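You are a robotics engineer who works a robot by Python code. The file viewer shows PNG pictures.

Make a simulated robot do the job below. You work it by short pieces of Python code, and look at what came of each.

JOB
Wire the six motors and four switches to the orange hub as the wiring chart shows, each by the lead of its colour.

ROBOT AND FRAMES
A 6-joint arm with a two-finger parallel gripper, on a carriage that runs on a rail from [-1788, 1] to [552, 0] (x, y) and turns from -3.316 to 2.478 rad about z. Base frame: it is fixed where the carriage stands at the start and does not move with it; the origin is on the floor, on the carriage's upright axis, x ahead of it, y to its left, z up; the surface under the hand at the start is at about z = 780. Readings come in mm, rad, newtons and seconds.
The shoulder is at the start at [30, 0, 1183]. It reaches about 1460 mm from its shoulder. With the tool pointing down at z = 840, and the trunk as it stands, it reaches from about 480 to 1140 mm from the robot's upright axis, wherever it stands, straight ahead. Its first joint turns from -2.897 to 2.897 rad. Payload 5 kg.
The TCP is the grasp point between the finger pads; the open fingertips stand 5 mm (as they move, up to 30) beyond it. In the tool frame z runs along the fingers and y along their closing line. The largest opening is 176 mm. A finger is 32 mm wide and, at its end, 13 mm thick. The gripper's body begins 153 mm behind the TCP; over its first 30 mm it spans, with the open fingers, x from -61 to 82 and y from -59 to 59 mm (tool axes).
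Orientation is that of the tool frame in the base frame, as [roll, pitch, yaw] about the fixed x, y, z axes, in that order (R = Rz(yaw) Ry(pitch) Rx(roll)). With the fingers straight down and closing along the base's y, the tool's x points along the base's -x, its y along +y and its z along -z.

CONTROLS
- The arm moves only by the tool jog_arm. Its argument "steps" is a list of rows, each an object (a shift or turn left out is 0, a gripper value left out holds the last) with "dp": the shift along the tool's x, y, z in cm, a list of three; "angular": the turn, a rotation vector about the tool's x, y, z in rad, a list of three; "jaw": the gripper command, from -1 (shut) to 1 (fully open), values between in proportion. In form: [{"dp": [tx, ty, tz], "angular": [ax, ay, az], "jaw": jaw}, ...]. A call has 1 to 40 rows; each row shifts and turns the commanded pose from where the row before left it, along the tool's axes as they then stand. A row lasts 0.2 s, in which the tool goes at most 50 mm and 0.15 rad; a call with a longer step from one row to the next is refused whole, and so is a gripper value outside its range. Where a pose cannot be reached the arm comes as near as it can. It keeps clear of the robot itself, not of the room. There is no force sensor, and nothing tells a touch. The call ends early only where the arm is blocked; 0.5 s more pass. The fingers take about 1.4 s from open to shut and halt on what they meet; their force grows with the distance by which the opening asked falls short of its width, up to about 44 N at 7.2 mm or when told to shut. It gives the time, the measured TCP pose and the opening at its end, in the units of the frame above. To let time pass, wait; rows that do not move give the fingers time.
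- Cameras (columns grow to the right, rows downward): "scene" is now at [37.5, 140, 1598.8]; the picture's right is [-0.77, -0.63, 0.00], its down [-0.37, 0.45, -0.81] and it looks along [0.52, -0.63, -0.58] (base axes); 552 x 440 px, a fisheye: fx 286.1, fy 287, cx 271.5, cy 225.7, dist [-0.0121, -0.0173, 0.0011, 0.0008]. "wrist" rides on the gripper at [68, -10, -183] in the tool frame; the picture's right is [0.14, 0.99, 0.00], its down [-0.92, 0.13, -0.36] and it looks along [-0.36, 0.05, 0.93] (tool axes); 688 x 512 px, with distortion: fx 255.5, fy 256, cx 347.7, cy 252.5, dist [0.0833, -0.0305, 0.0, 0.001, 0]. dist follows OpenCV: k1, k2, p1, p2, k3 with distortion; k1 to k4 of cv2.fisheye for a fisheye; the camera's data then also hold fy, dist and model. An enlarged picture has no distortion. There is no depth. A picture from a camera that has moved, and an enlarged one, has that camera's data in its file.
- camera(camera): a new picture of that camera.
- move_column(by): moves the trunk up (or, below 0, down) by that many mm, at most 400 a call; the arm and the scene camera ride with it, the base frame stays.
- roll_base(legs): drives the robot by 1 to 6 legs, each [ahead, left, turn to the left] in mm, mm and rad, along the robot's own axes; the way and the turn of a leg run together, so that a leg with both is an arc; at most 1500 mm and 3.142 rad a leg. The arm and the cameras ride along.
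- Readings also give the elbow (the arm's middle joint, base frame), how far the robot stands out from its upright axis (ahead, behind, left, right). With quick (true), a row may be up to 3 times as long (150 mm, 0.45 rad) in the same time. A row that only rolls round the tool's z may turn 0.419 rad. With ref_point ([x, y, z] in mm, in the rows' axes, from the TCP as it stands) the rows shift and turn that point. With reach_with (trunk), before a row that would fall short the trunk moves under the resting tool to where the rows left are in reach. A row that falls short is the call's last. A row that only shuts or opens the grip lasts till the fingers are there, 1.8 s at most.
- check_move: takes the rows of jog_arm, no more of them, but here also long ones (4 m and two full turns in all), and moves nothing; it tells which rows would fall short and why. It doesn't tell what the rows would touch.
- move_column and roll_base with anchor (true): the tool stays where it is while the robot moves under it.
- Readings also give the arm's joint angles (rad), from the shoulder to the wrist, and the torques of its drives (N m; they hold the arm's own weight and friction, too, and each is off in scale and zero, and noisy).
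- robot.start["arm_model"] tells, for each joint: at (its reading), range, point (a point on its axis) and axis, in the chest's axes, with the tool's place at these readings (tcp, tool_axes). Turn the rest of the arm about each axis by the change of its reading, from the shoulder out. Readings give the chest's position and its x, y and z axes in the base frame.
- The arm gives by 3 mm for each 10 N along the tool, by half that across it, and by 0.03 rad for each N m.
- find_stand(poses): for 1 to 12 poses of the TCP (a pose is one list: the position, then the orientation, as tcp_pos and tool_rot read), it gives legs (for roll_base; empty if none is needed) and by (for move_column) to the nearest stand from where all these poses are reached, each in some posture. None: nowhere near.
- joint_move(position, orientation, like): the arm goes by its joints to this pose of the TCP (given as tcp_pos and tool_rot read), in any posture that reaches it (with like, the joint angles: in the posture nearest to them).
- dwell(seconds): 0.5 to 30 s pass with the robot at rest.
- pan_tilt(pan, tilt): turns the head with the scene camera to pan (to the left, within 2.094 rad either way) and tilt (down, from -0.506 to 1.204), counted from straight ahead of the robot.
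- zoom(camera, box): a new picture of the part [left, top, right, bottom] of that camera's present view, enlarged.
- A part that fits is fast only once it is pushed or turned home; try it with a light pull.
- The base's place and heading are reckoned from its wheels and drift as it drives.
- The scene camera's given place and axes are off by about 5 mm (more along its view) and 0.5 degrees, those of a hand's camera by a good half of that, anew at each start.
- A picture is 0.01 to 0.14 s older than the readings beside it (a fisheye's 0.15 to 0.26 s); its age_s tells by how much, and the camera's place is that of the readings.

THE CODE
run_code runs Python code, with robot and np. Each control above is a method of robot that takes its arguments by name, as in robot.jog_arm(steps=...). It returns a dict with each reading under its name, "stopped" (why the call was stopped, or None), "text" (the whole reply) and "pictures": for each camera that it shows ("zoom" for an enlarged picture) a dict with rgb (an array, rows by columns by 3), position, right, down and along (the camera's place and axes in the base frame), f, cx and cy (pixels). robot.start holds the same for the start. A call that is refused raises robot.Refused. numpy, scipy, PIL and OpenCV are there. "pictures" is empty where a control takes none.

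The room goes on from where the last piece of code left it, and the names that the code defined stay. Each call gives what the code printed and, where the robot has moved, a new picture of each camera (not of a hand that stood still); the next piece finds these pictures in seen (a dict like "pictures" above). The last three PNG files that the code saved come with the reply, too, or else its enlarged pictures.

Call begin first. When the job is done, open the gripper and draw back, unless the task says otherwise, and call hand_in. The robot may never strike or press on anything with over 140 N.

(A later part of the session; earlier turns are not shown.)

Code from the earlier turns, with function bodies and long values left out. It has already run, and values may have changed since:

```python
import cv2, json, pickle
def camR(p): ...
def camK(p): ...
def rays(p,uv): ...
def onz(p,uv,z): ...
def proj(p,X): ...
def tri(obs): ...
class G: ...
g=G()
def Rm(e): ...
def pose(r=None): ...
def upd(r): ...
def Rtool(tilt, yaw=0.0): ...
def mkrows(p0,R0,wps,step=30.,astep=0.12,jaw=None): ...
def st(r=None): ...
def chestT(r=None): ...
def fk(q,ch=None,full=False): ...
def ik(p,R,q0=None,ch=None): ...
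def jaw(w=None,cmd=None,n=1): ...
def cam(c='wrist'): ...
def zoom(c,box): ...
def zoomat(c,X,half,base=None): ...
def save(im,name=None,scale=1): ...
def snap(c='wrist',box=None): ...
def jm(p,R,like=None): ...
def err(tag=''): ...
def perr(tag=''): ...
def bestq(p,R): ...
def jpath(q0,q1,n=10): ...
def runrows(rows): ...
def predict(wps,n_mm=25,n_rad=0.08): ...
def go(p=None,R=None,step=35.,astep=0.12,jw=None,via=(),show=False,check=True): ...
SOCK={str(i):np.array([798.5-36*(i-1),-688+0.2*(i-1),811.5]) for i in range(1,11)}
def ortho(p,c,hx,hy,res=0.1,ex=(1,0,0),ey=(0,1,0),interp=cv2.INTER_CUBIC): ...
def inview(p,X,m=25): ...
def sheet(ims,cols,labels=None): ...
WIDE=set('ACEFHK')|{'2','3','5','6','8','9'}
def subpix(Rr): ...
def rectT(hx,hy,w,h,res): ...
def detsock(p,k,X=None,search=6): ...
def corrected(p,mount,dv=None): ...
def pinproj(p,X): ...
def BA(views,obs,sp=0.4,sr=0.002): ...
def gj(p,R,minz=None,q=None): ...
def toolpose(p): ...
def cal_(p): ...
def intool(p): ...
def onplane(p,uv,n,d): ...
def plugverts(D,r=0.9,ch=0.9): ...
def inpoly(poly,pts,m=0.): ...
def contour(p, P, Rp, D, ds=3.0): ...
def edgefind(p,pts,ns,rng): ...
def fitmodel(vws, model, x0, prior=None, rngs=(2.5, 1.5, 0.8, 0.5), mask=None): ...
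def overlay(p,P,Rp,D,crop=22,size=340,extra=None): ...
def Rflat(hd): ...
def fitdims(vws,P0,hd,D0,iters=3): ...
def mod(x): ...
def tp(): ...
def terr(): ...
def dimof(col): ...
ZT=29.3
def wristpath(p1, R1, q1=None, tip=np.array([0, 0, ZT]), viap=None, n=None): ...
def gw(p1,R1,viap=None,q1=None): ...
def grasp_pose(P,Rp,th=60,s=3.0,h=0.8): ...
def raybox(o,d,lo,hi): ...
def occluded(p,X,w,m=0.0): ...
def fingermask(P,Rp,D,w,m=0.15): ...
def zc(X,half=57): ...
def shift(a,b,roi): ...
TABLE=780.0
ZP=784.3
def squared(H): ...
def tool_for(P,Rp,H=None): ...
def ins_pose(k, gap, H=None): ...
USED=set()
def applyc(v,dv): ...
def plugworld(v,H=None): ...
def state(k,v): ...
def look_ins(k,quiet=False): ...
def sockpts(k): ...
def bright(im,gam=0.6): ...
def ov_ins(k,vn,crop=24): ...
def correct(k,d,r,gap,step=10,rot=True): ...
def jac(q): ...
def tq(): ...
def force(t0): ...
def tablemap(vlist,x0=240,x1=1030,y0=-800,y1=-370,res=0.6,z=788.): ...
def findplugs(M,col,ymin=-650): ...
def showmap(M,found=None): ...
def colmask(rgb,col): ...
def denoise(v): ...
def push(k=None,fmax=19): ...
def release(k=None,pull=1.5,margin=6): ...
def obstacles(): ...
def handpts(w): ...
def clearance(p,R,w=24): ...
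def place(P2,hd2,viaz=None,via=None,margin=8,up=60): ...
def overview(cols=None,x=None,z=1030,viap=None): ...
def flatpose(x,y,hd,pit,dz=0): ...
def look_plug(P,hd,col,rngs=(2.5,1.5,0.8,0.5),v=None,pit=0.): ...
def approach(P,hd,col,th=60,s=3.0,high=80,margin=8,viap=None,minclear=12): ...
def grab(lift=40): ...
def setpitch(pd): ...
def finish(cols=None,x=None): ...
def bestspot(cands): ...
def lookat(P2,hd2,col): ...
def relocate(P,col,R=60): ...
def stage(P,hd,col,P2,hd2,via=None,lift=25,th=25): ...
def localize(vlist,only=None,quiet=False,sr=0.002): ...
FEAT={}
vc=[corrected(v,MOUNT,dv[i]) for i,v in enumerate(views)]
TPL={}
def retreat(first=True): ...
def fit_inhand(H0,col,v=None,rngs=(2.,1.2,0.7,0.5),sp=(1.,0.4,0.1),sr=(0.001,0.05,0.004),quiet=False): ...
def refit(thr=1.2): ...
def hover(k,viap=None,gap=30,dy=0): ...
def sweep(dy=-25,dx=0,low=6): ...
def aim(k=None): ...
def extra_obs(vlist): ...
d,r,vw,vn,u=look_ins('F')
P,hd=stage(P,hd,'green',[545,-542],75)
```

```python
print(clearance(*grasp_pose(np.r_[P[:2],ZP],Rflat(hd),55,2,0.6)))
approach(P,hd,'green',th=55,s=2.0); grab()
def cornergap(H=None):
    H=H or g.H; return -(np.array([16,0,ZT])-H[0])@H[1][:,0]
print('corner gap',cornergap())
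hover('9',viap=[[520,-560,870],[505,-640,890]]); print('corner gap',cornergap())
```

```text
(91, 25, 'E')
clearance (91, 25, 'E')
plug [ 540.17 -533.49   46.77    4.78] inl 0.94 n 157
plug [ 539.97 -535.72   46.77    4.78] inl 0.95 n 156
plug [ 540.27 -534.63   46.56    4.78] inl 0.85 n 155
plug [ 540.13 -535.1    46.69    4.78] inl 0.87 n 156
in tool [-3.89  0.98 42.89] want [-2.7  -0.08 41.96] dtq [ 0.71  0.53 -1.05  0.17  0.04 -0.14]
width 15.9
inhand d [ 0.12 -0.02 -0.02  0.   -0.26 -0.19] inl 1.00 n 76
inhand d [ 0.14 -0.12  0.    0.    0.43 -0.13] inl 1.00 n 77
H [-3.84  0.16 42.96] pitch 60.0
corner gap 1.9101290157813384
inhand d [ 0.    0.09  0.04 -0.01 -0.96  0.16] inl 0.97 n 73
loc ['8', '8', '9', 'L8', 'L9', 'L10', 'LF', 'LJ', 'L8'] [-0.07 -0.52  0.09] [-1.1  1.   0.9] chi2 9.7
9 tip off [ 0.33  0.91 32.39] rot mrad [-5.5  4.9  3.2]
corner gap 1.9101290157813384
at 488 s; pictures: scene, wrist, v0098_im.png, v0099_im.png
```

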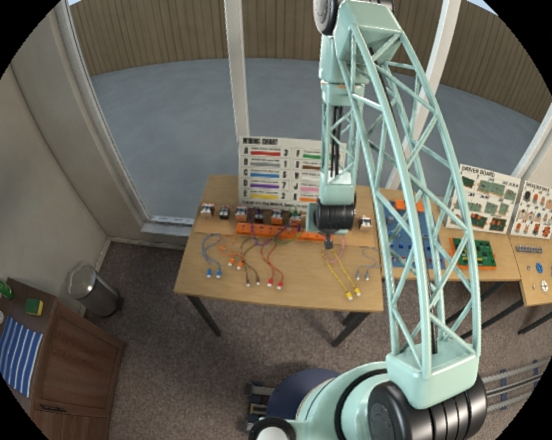

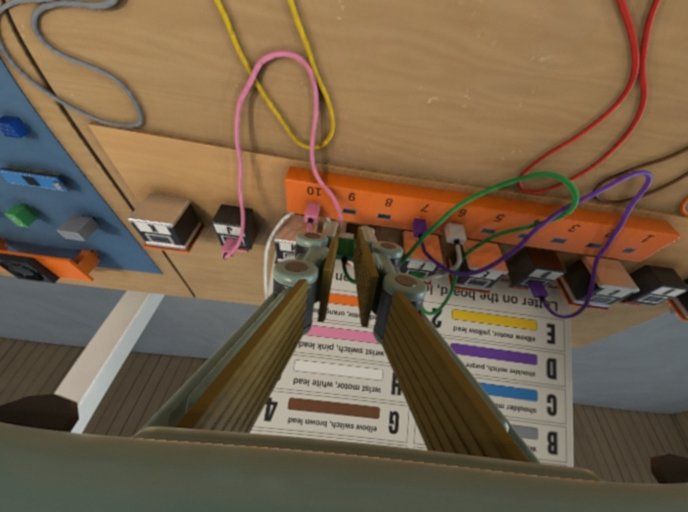

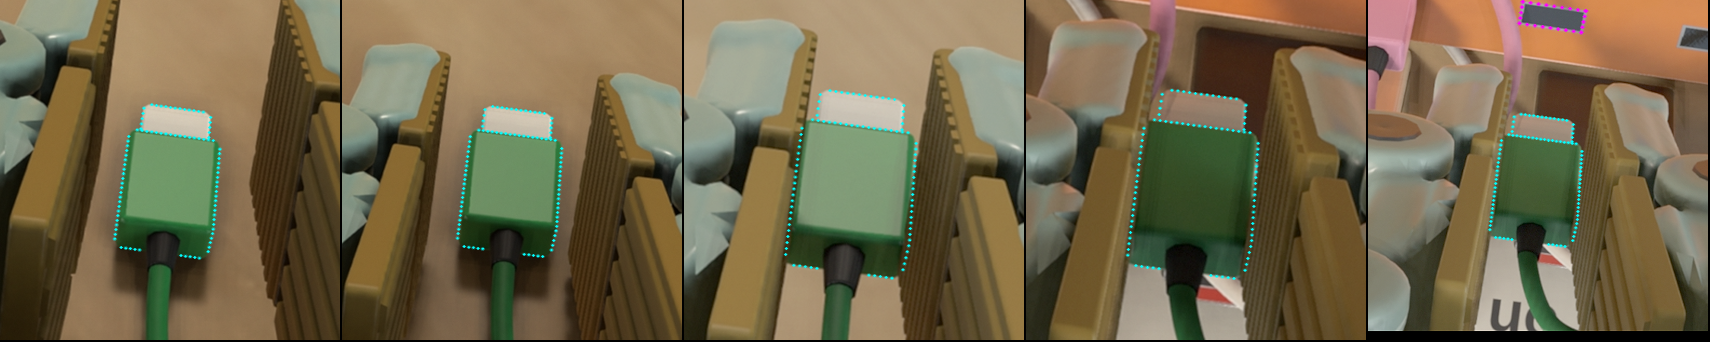

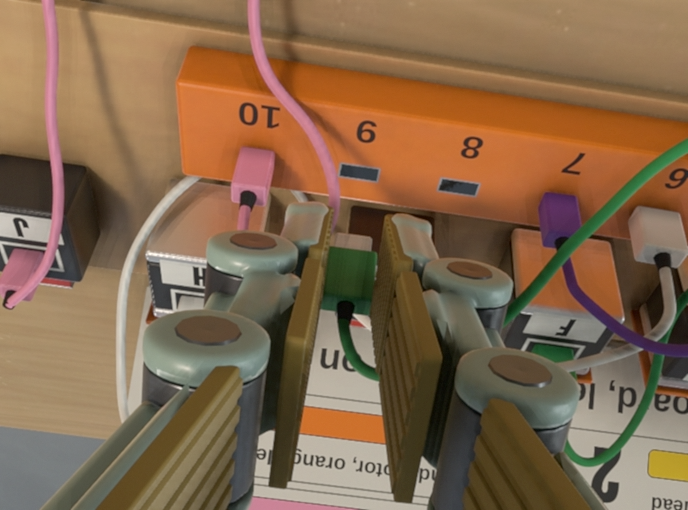

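```python
sweep(dy=0,dx=14,low=3)
```

```text
inhand d [-0.08  0.16  0.    0.   -1.52 -0.11] inl 0.91 n 76
plug moved in hand; H [-3.77  0.1  42.8 ] pitch 59.1
loc ['L10'] [-0.06  0.06 -0.05] [ 0.1  0.1 -0.1] chi2 0.0
9 tip off [0.73 0.17 3.92] rot mrad [ 0.4  0.6 -0.2]
at 491 s; pictures: scene, wrist, v0100_im.png, v0101_im.png
```

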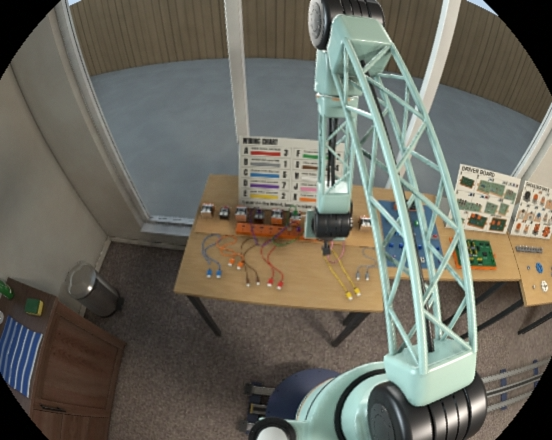

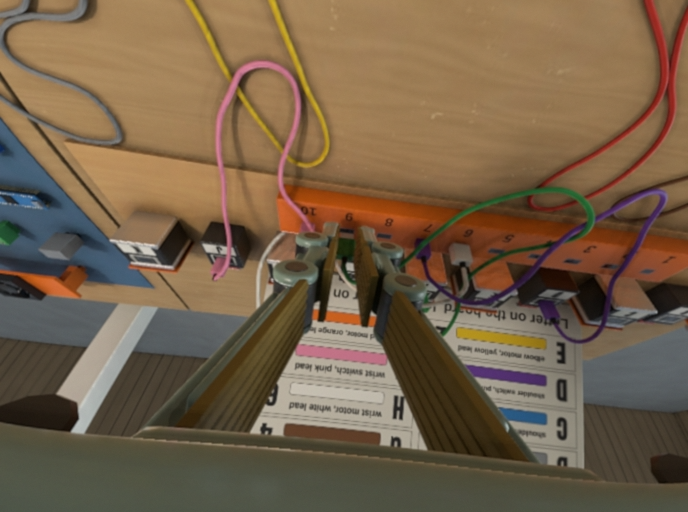

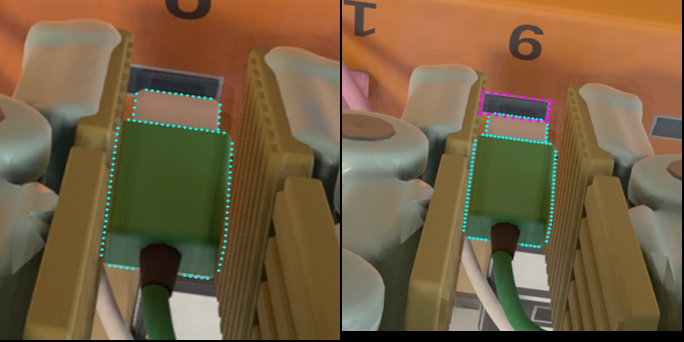

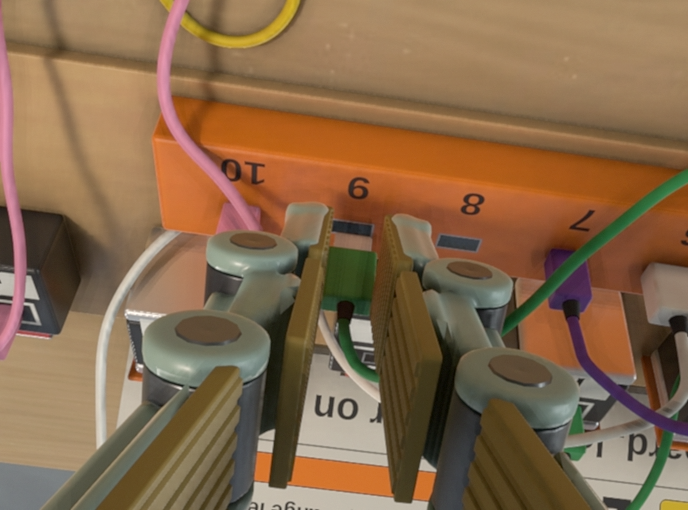

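```python
def occl2(p,X,w):
    t,R=p['tool']; o=R.T@(p['position']-t); Xl=(np.array(X).reshape(-1,3)-t)@R; d=Xl-o
    occ=np.zeros(len(d),bool)
    for sg in(-1,1):
        for (x0,x1,y0,y1,z0,z1) in [(-15,15,w/2,w/2+12.5,-75,ZT-0.5),(-14,14,w/2+6,w/2+26,-24,-4)]:
            ys=sorted([sg*y0,sg*y1]); a,b=raybox(o,d,np.array([x0,ys[0],z0]),np.array([x1,ys[1],z1]))
            occ|=(a<b)&(a<0.995)&(b>0)
    return occ
def extra_obs(vlist):
    ob=[]
    for v in vlist:
        for k,c in FEAT.items():
            T=TPL[k]; hx=(T.shape[1]-1)/2*0.15; hy=(T.shape[0]-1)/2*0.15
            if k[0]=='I' and (k[1:] in USED or v['f']<1200): continue
            cs=c+np.array([[sx*(hx-0.6),sy*(hy-0.6),0] for sx in(-1,1) for sy in(-1,1)])
            if not all(inview(v,x,2) for x in cs): continue
            if occl2(v,cs,g.r['width']).any():
                if k[0]=='I': continue
                cs=c+np.array([[sx*3.6,sy*6,0] for sx in(-1,1) for sy in(-1,1)])
                if occl2(v,cs,g.r['width']).any(): continue
                T=T[:,14:-14]; hx=3.9
            o=ortho(v,c,hx+3,hy+3,0.15).astype(np.float32)[...,0]
            o=cv2.GaussianBlur(o,(0,0),1.8 if v['f']>1200 else 0.8)
            Rr=cv2.matchTemplate(o,T,cv2.TM_CCOEFF_NORMED); i,j,s_=subpix(Rr)
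            d=np.array([(i-(Rr.shape[1]-1)/2)*0.15,-(j-(Rr.shape[0]-1)/2)*0.15,0])
            if s_>(0.88 if k[0]=='L' else 0.8) and np.abs(d).max()<2.8: ob.append((v,k,proj(v,c+d)[0]))
    return ob
d,r,vw,vn,u=look_ins('9'); g.last=(d,r)
finish(x=620); save(zoom('scene',[215,180,385,320]))
```

```text
loc ['L10'] [-0.06  0.06 -0.05] [ 0.1  0.1 -0.1] chi2 0.0
9 tip off [0.72 0.18 3.92] rot mrad [ 0.4  0.6 -0.2]
loc ['L10', 'L10'] [-0.35 -0.18  0.23] [-0.5  0.5 -0.4] chi2 1.5
9 tip off [-0.04  0.1   1.65] rot mrad [-1.   1.4 -1.1]
-2 [-0.55  0.14 -1.36] F [-1.  -0.1  2.7] ['L10', 'L10']
-5 [-0.36  0.2  -2.46] F [-0.4 -2.   5.4] ['L10', 'L10']
-8 [-0.34 -0.11 -4.18] F [-0.7 -0.5  8.1] ['L10', 'L10']
-11 [-0.05  0.86 -6.32] F [-0.4  0.5  9.9] ['L10', 'L8', 'L9', 'L10']
-13.5 [ 0.02  0.84 -7.76] F [-0.3 -1.4 11.2] ['L9', 'L10', 'L8', 'L9', 'L10']
-15.5 [ 0.03  0.9  -7.85] F [-1.4 -0.4 18.3] ['L8', 'L9', 'L10', 'L8', 'L9', 'L10']
-17.5 [ 0.04  1.   -7.94] F [-1.1  1.3 21.5] ['L8', 'L9', 'L10', 'L8', 'L9', 'L10']
pull [ 0.07  1.17 -7.77] F [ 0.  -3.2 -7.7]
red [([637.0, -455.0], -14, 52, 19.4, 14.6), ([671.0, -463.0], -11, 50, 19.8, 14.9)]
grey [([318.0, -514.0], 0, 67, 20.4, 16.2), ([353.0, -513.0], 0, 76, 20.4, 15.6)]
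blue [([894.0, -471.0], 5, 45, 20.4, 19.3), ([859.0, -474.0], 5, 46, 20.3, 18.5)]
yellow [([385.0, -433.0], 29, 62, 19.8, 17.3), ([353.0, -451.0], 30, 62, 20.0, 17.5)]
brown [([1018.0, -408.0], -180, -114, 30.6, 24.0), ([747.0, -454.0], 18, 59, 19.7, 13.9), ([713.0, -464.0], 18, 59, 19.7, 12.7)]
orange [([789.0, -517.0], -16, 53, 20.4, 18.0), ([823.0, -527.0], -16, 49, 20.4, 18.7)]
at 508 s; pictures: scene, wrist, v0102_im.png, v0103_im.png, v0104_im.png
```

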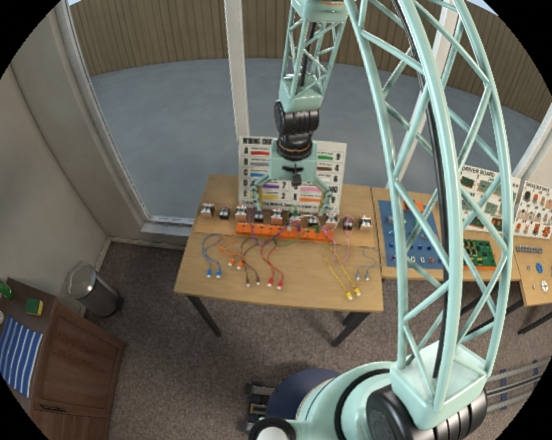

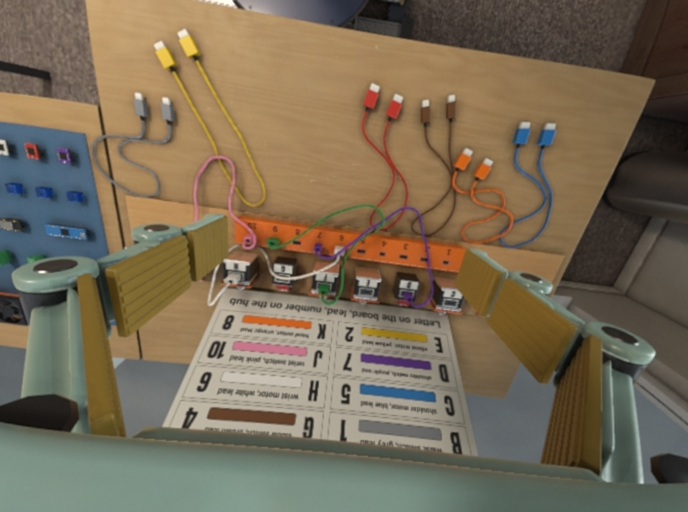

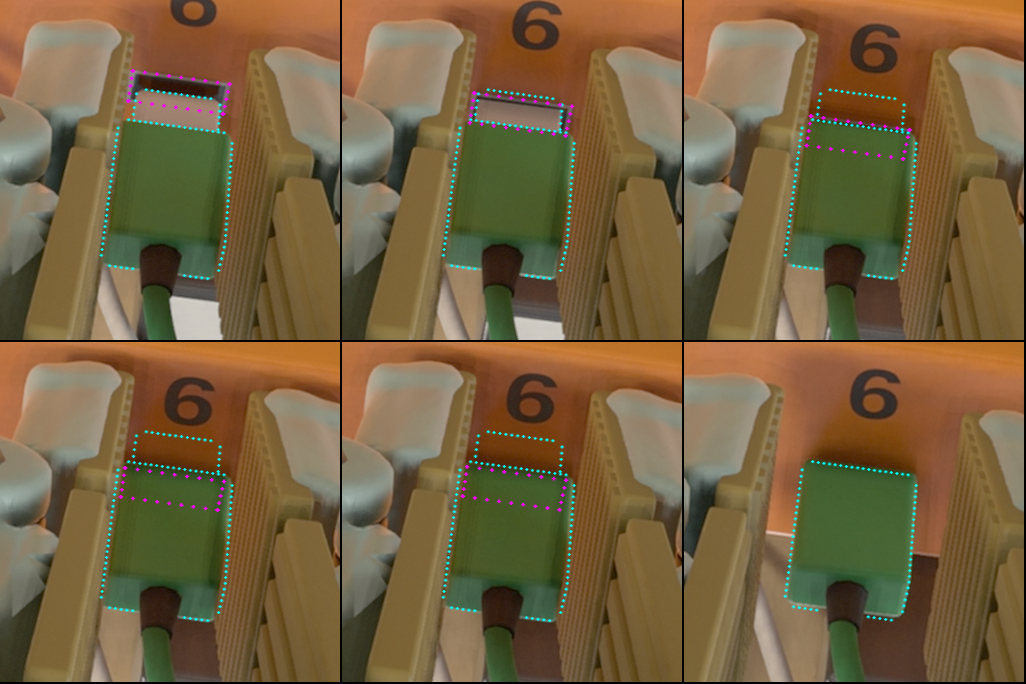

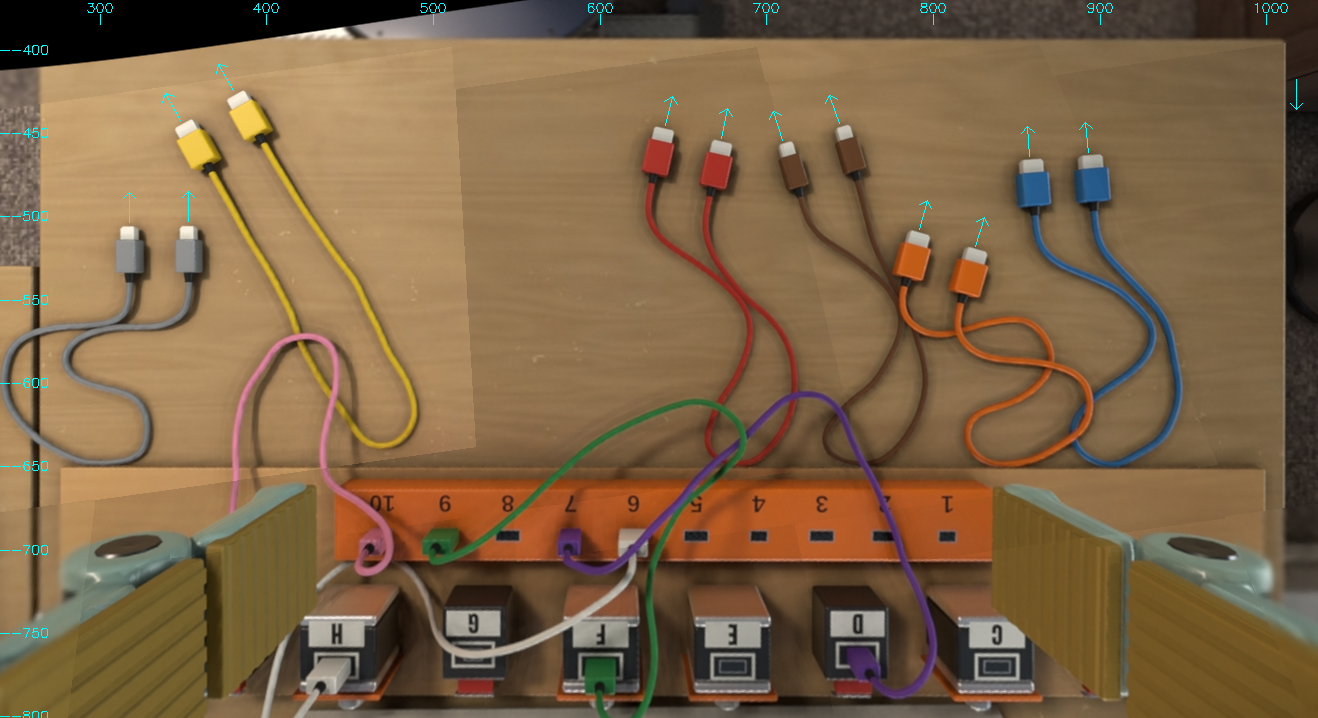

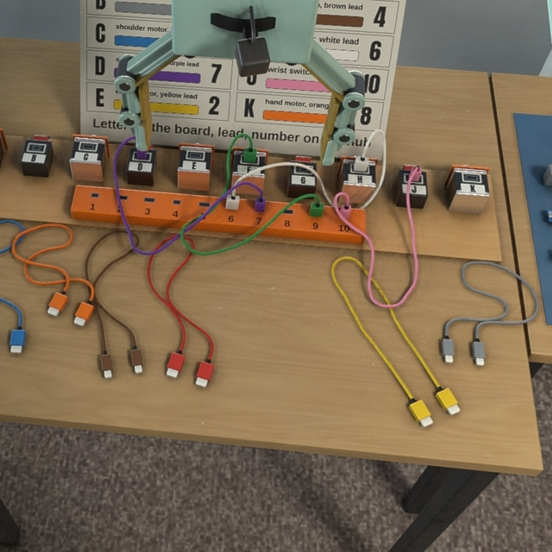

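```python
def push(k=None,fmax=19):
    k=k or g.k; d,r=g.last
    correct(k,d,r,1.0,rot=False); t0=tq(); g.t0=t0; g.z0=g.cmd[0][2]-1.0
    for c in [-2,-5,-8,-11,-13.5,-15.5,-17.5,-19.5,-21]:
        p=g.cmd[0].copy(); p[2]=g.z0+c; runrows(mkrows(g.cmd[0],g.cmd[1],[(p,g.cmd[1])],2)); g.cmd=(p,g.cmd[1])
        d,r,vw,vn,u=look_ins(k,quiet=True); F=force(t0); de=d[2]-0.93*d[1]; print(c,d.round(2),'eff %.2f'%de,'F',F.round(1),u)
        if c in(-5,-11): g.ov.append(ov_ins(k,vn))
        if c==-8 and d[2]>-1.5 and de>-2: print('not entering'); break
        if F[2]>fmax or (de<-8.1 and c<=-17.5): break
    g.ov.append(ov_ins(k,vn)); g.depth=de; g.vn=vn
    return de
def finish(cols=None,x=None):
    aim(); dep=push()
    if dep<-8.0: release(); retreat(); return overview(cols,x)
    else: save(sheet(g.ov,3)); save(bright(g.vn['rgb']))
P,hd=stage([789,-517],-16,'orange',[800,-425],-5)
approach(P,hd,'orange'); grab(); print('corner gap',cornergap())
go([810,-500,950],step=15); go([820,-490,1100],step=18); go([825,-485,1290],step=18); upd(robot.dwell(seconds=1.5)); st()
save(sheet(g.ov,4)); save(zoom('scene',[140,90,330,300]))
```

```text
clearance (202, 87, 'hub')
plug [ 791.   -518.53  -15.97    0.  ] inl 1.00 n 161
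plug [ 790.03 -517.11  -15.9     0.  ] inl 1.00 n 161
plug [ 790.89 -516.86  -16.02    0.  ] inl 1.00 n 161
plug [ 792.08 -517.75  -16.03    0.  ] inl 0.99 n 161
in tool [ 3.39  0.46 35.06] want [ 3.67  0.01 34.44] dtq [-0.64  3.06 -0.67 -0.13 -0.08  0.01]
width 16.0
inhand d [ 0.12 -0.31  0.69 -0.01  2.67 -0.08] inl 1.00 n 86
inhand d [ 0.06 -0.3   0.66 -0.01  2.29 -0.12] inl 0.95 n 86
H [ 3.29  0.11 36.11] pitch 26.2
go err [1.83 2.02 2.95] [-5.5  1.   1.5] mrad
plug [ 801.83 -424.09   -6.89    0.  ] inl 1.00 n 162
clearance (84, 36, 'hub')
clearance (84, 36, 'hub')
plug [ 802.   -424.56   -6.56    0.  ] inl 0.92 n 157
plug [ 802.05 -425.72   -6.73    0.  ] inl 0.92 n 156
plug [ 800.99 -424.4    -6.47   -0.  ] inl 0.94 n 157
plug [ 801.54 -425.38   -6.54   -0.  ] inl 0.92 n 156
in tool [-5.18 -0.04 42.11] want [-4.34  0.04 42.2 ] dtq [-0.33 -0.93  0.9   0.03 -0.01 -0.03]
width 15.8
inhand d [ 0.76 -0.17  0.01 -0.02  0.66  2.72] inl 1.00 n 77
inhand d [ 0.8  -0.28  0.03 -0.02  1.37  2.91] inl 1.00 n 77
H [-5.13  0.31 42.29] pitch 60.9
corner gap 1.0496334834716845
t 542.0 p [ 827.5 -484.9 1292.1] z [ 0.1   0.86 -0.5 ] y [ 0.99 -0.11 -0.  ] w 15.8 q [-0.48  0.77  0.    1.62  0.52  1.7   0.4 ] trunk [-300.0, 50.0]
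at 542 s; pictures: scene, wrist, v0105_im.png, v0106_im.png, v0107_im.png
```

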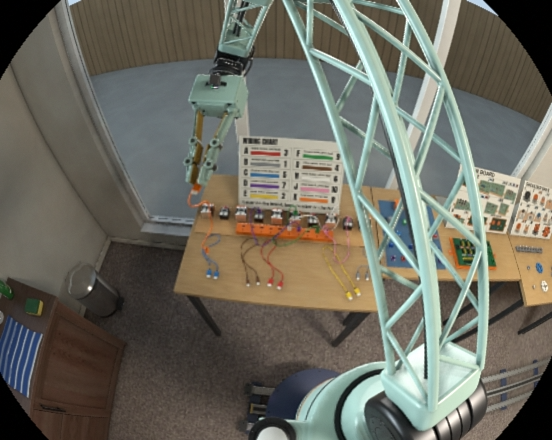

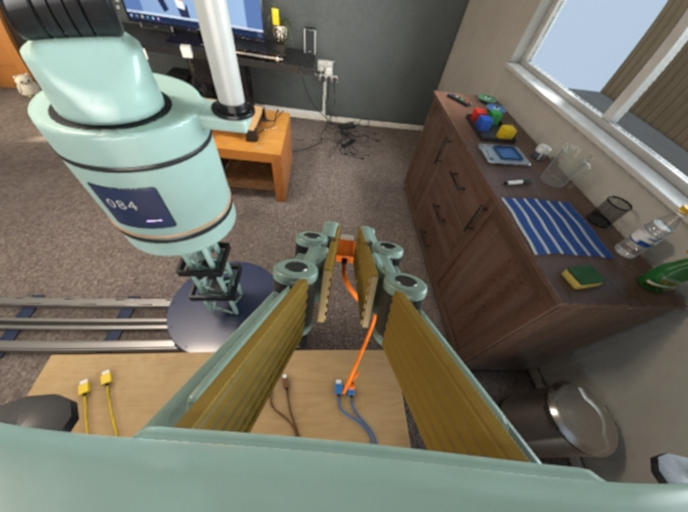

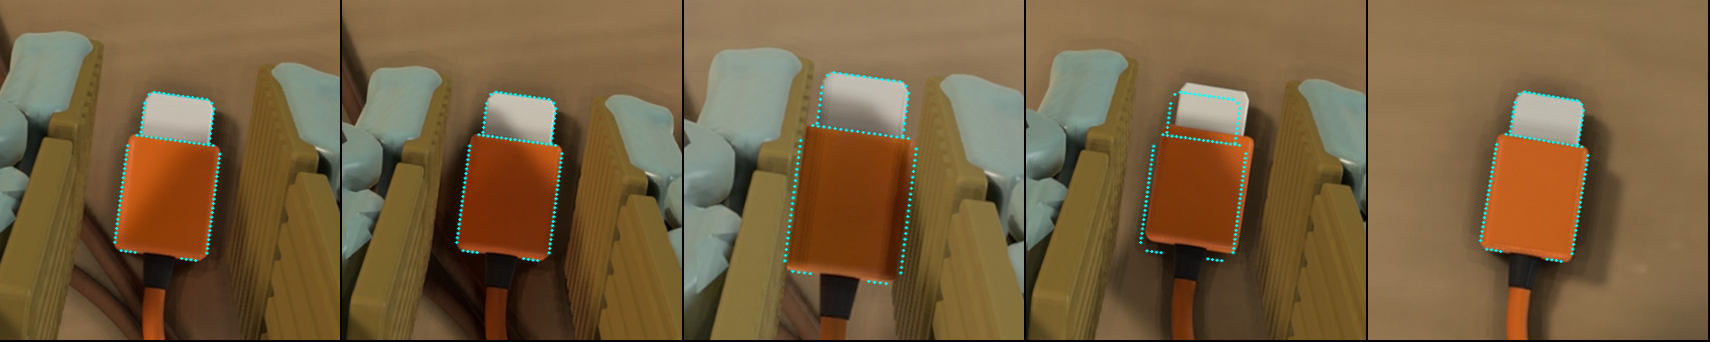

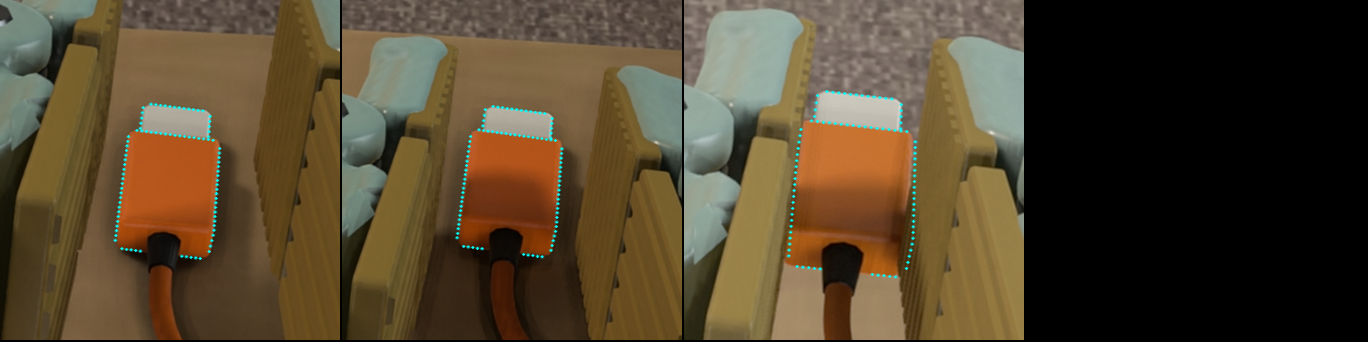

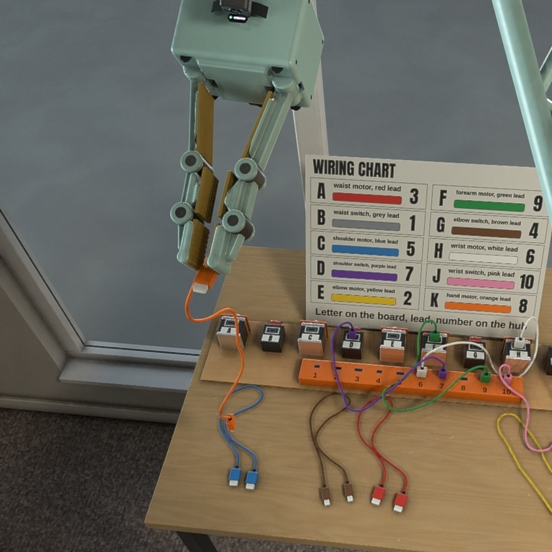

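```python
X,e=tri([(cal_(seen['wrist']),[351,390]),(seen['scene'],[210,255])]); off=X-pose()[0]; print(X,e,off)
def laydown(off,x,y=-440,xe=None):
    zt=TABLE+15-off[2]   # TCP height at which the loose plug touches
    xs=x-off[0]; ys=y-off[1]; xe=x if xe is None else xe
    go([xs,ys,max(g.cmd[0][2],zt+60)],step=20); upd(robot.dwell(seconds=1.5))
    go([xs,ys,zt+8],step=14); go([xs+0.1*(xe-xs),ys-25,zt-25],step=10); go([xs+0.4*(xe-xs),ys-80,zt-90],step=12); go([xs+0.7*(xe-xs),ys-125,max(985,zt-170)],step=14)
laydown(off,545,-445,540)
save(zoom('scene',[230,150,390,320]))
g.ov=[]; hover('8',viap=[[547,-630,930]],gap=45)
```

```text
[ 880.15 -501.96  890.86] [3.879249582595061, 3.8792495825951234] [  52.65  -17.06 -401.24]
inhand d [-0.86 -0.03  0.02  0.01 -6.64 -2.05] inl 0.92 n 77
plug moved in hand; H [-4.11 -0.2  41.83] pitch 57.1
loc ['8', 'E', '8', 'L6', 'L8', 'L9', 'L10', 'LE', 'LH'] [ 0.51 -0.49  1.25] [-0.4 -0.7  1.2] chi2 15.1
8 tip off [ 1.97  1.84 46.9 ] rot mrad [-2.6  2.9 -0.8]
at 563 s; pictures: scene, wrist, v0108_im.png, v0109_im.png, v0110_im.png
```

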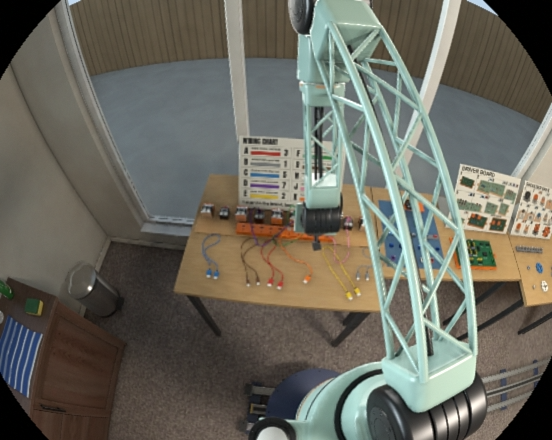

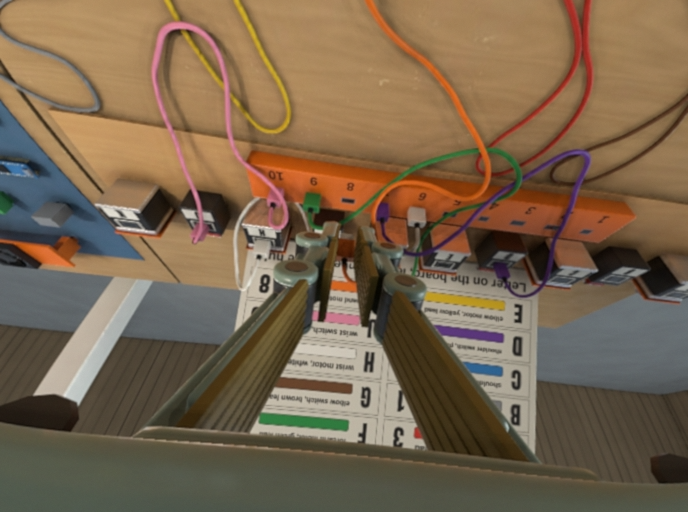

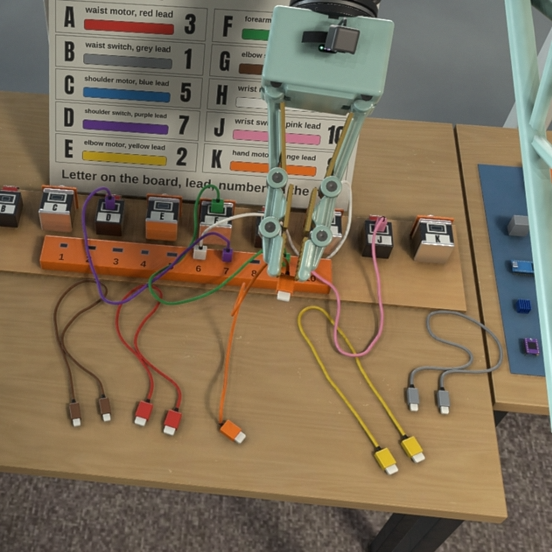

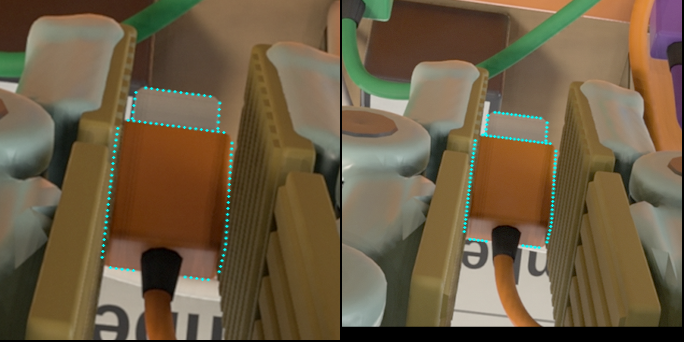

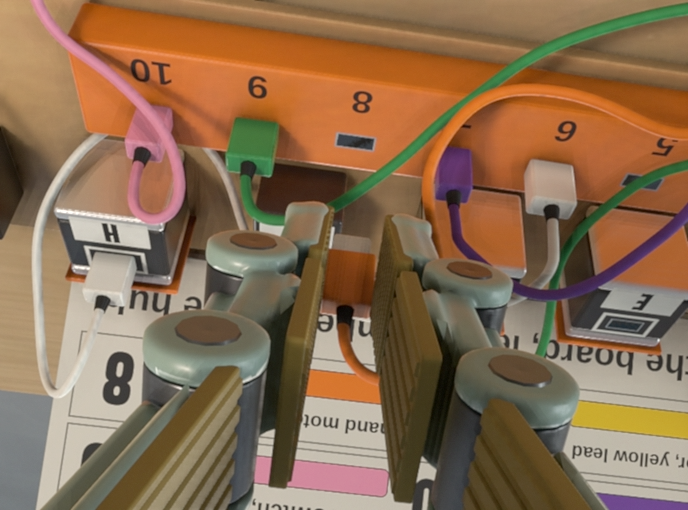

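```python
def sweep(dy=-25,dx=0,low=6,top=None):
    k=g.k; g.ov=[]
    p1,R1=ins_pose(k,30); p1[2]=max(p1[2],g.cmd[0][2]); go(p1+[dx,dy,0],R1,step=12,check=False)
    p1,R1=ins_pose(k,low); go(p1+[dx,dy,0],R1,step=8,check=False); go(p1,R1,step=6,check=False)
    if refit(): p1,R1=ins_pose(k,low); go(p1,R1,check=False)
    d,r,vw,vn,u=look_ins(k); g.ov.append(ov_ins(k,vn,34)); g.last=(d,r); print('corner gap',cornergap())
    save(sheet(g.ov,len(g.ov))); save(bright(vw['rgb'],0.8))
sweep(dy=-28,low=13)
```

```text
inhand d [ 0.02  0.02  0.    0.   -0.06  0.04] inl 0.97 n 72
loc ['E', 'L6', 'L8', 'L9', 'L10', 'LE', 'LH', 'L8', 'L9'] [ 0.19 -0.34  0.18] [-0.3 -0.5  0.5] chi2 6.6
8 tip off [ 1.21  1.77 13.04] rot mrad [-2.7  4.4 -0.9]
corner gap -0.42093132983962483
at 568 s; pictures: scene, wrist, v0111_im.png, v0112_im.png
```

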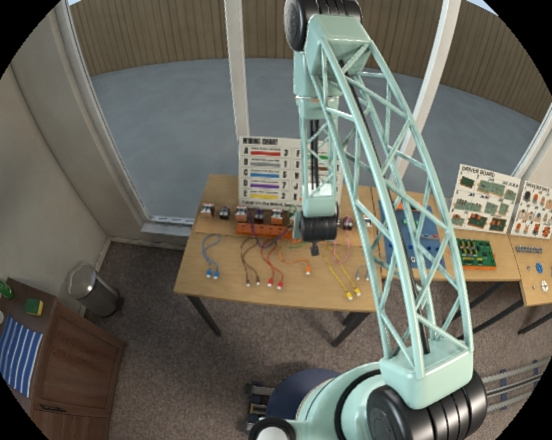

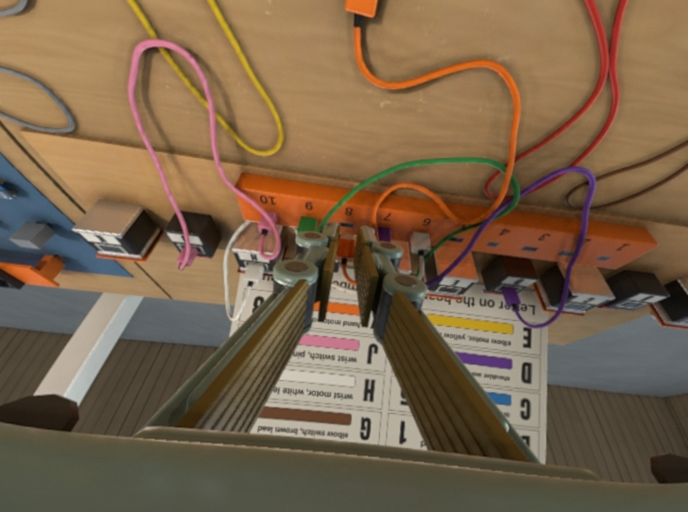

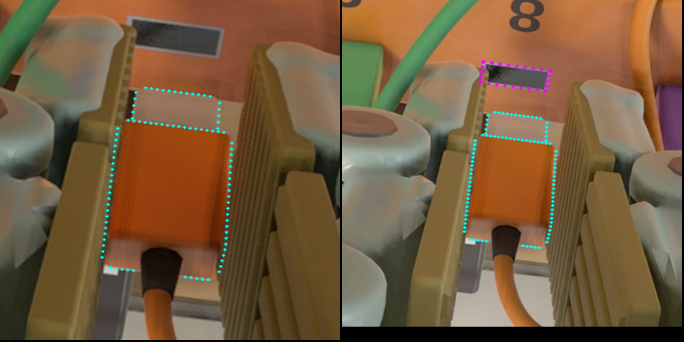

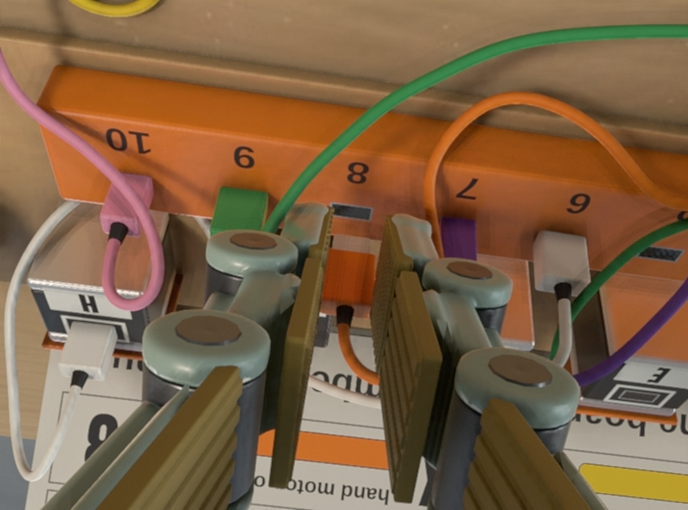

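```python
finish(['orange'],x=600); save(zoom('scene',[225,180,395,320]))
```

```text
loc ['E', 'L6', 'L9', 'L10', 'LE', 'LH', 'L9'] [ 1.38 -0.57  0.41] [-0.2  0.3 -0.1] chi2 25.7
8 tip off [ 0.41  0.64 10.62] rot mrad [-0.8  4.4 -0.8]
loc ['L6', 'L9', 'L10', 'LE', 'LH', 'L9'] [-0.33  0.68 -0.15] [ 1.  -1.3  0.7] chi2 4.7
8 tip off [0.23 0.98 2.96] rot mrad [-1.4  5.4 -1.4]
loc ['L6', 'L9', 'L10', 'LE', 'LH', 'L9'] [ 0.09 -0.6   0.38] [-1.3  0.5  0.1] chi2 5.1
8 tip off [0.28 0.12 2.77] rot mrad [-0.7  5.  -1.1]
-2 [ 0.32  0.04 -0.41] eff -0.45 F [ 0.  -1.1 -0.7] ['L6', 'L9', 'L10', 'LH', 'L9']
-5 [ 0.36  0.06 -1.75] eff -1.81 F [-0.1 -0.3  4.4] ['L6', 'L9', 'L10', 'LH', 'L9']
-8 [ 0.17  0.07 -3.97] eff -4.03 F [-2.   1.1  8.2] ['L6', 'L9', 'L10', 'LH', 'L9']
-11 [ 0.25  0.17 -7.71] eff -7.87 F [-2.5  1.4  8.3] ['L6', 'L9', 'L10', 'LH', 'L8', 'L9']
-13.5 [ 0.26  0.11 -7.92] eff -8.02 F [-1.7  1.1 14.2] ['L6', 'L9', 'L10', 'LH', 'L8', 'L9']
-15.5 [ 0.26  0.15 -8.03] eff -8.17 F [-0.7  1.7 19.2] ['L6', 'L8', 'L9', 'L10', 'LH', 'L8', 'L9']
pull [ 0.25  0.24 -7.9 ] F [-2.7 -0.2 -4.4]
orange [([538.0, -524.0], 0, 52, 19.8, 16.8)]
at 585 s; pictures: scene, wrist, v0113_im.png, v0114_im.png, v0115_im.png
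```

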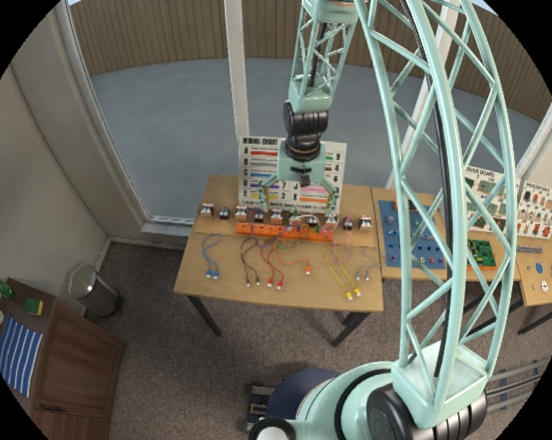

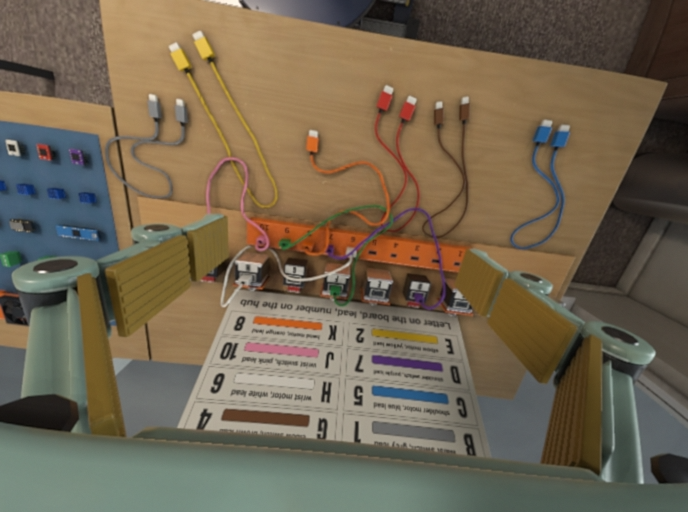

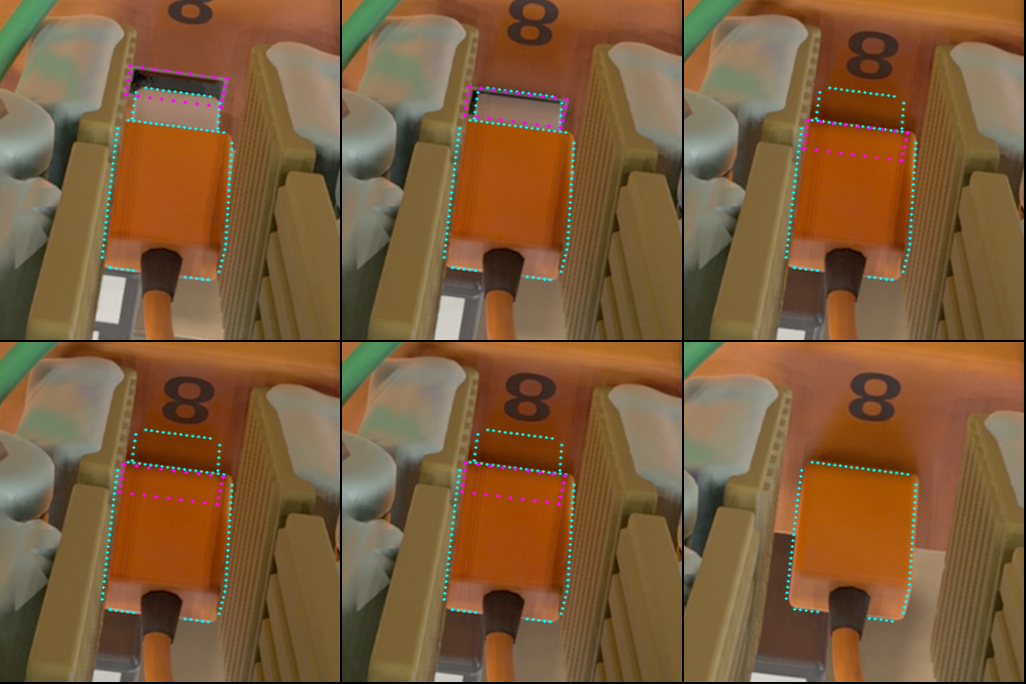

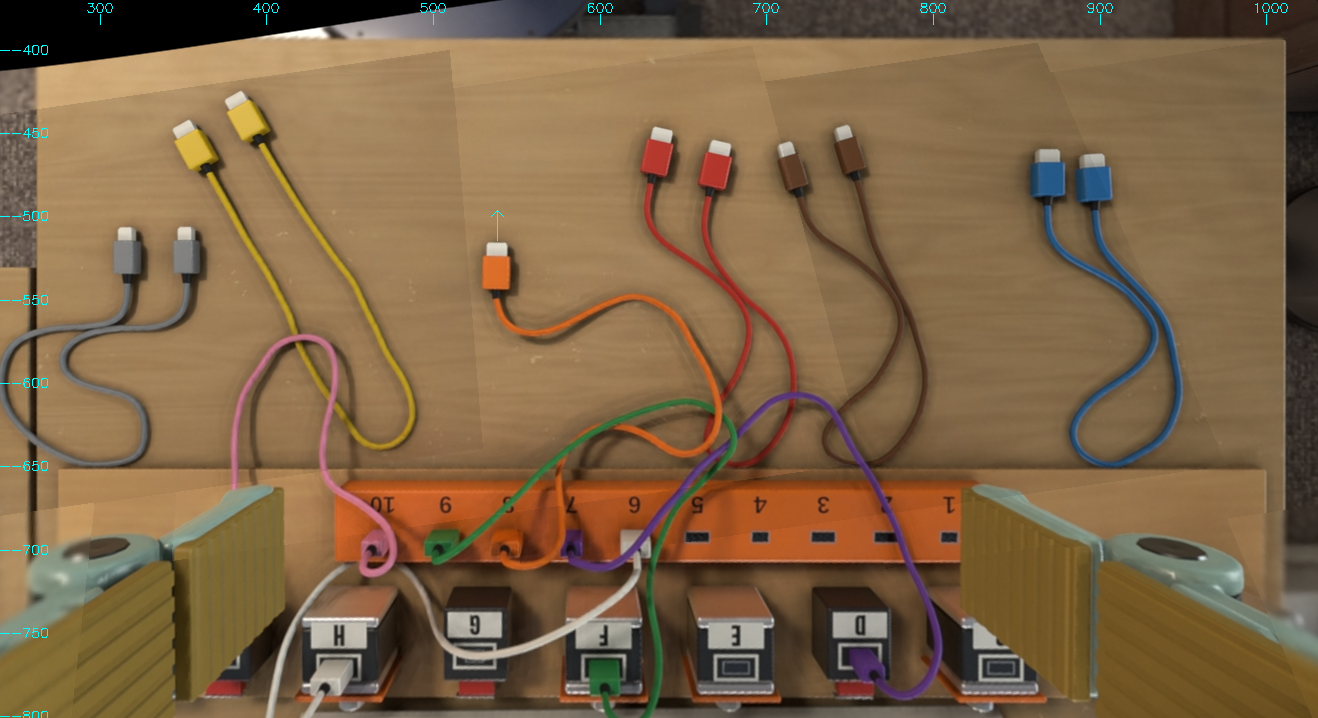

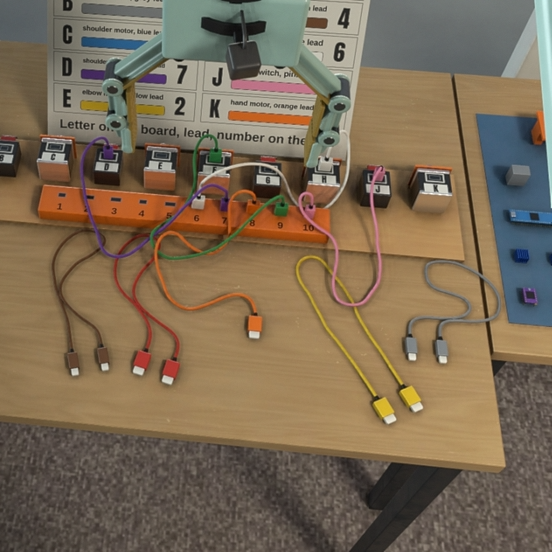

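```python
bestspot([([510,-415],h) for h in(0,15,30,45)])
P,hd=stage([538,-524],0,'orange',[515,-416],12,lift=50)
approach(P,hd,'orange',s=2.3,minclear=15); grab(); print('corner gap',cornergap())
hover('K',viap=[[470,-500,900],[380,-600,920],[320,-710,905]]); print('corner gap',cornergap())
```

```text
[510, -415] 0 (94, 32, 'plug10')
[510, -415] 15 (96, 28, 'plug9')
[510, -415] 30 (122, 33, 'plug7')
[510, -415] 45 (169, 55, 'plug6')
clearance (206, 89, 'hub')
plug [ 538.64 -523.77   -1.31    0.  ] inl 1.00 n 162
plug [ 537.2  -523.16   -1.41    0.  ] inl 0.98 n 162
plug [ 537.38 -524.53   -1.4     0.  ] inl 1.00 n 162
plug [ 537.55 -523.47   -1.43    0.  ] inl 1.00 n 161
in tool [ 3.85 -0.49 34.74] want [ 3.67  0.01 34.44] dtq [ 0.18 -0.17 -0.32 -0.05  0.05 -0.08]
width 15.9
inhand d [ 0.06 -0.03  0.06 -0.01  1.56  0.27] inl 0.99 n 86
inhand d [ 0.11 -0.03  3.62 -0.01 -1.04  0.34] inl 0.99 n 86
H [ 2.88  0.21 38.04] pitch 24.4
Traceback (most recent call last):
  File "code62", line 3, in <module>
    P,hd=stage([538,-524],0,'orange',[515,-416],12,lift=50)
         ~~~~~^^^^^^^^^^^^^^^^^^^^^^^^^^^^^^^^^^^^^^^^^^^^^
  File "code41", line 4, in stage
    try: P,hd,info=relocate(P2,col)
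                   ~~~~~~~~^^^^^^^^
  File "code40", line 6, in relocate
    if not L: save(v); raise RuntimeError('not found')
                       ^^^^^^^^^^^^^^^^^^^^^^^^^^^^^^^
RuntimeError: not found
at 601 s; pictures: scene, wrist, v0116_im.png, v0117_im.png
```

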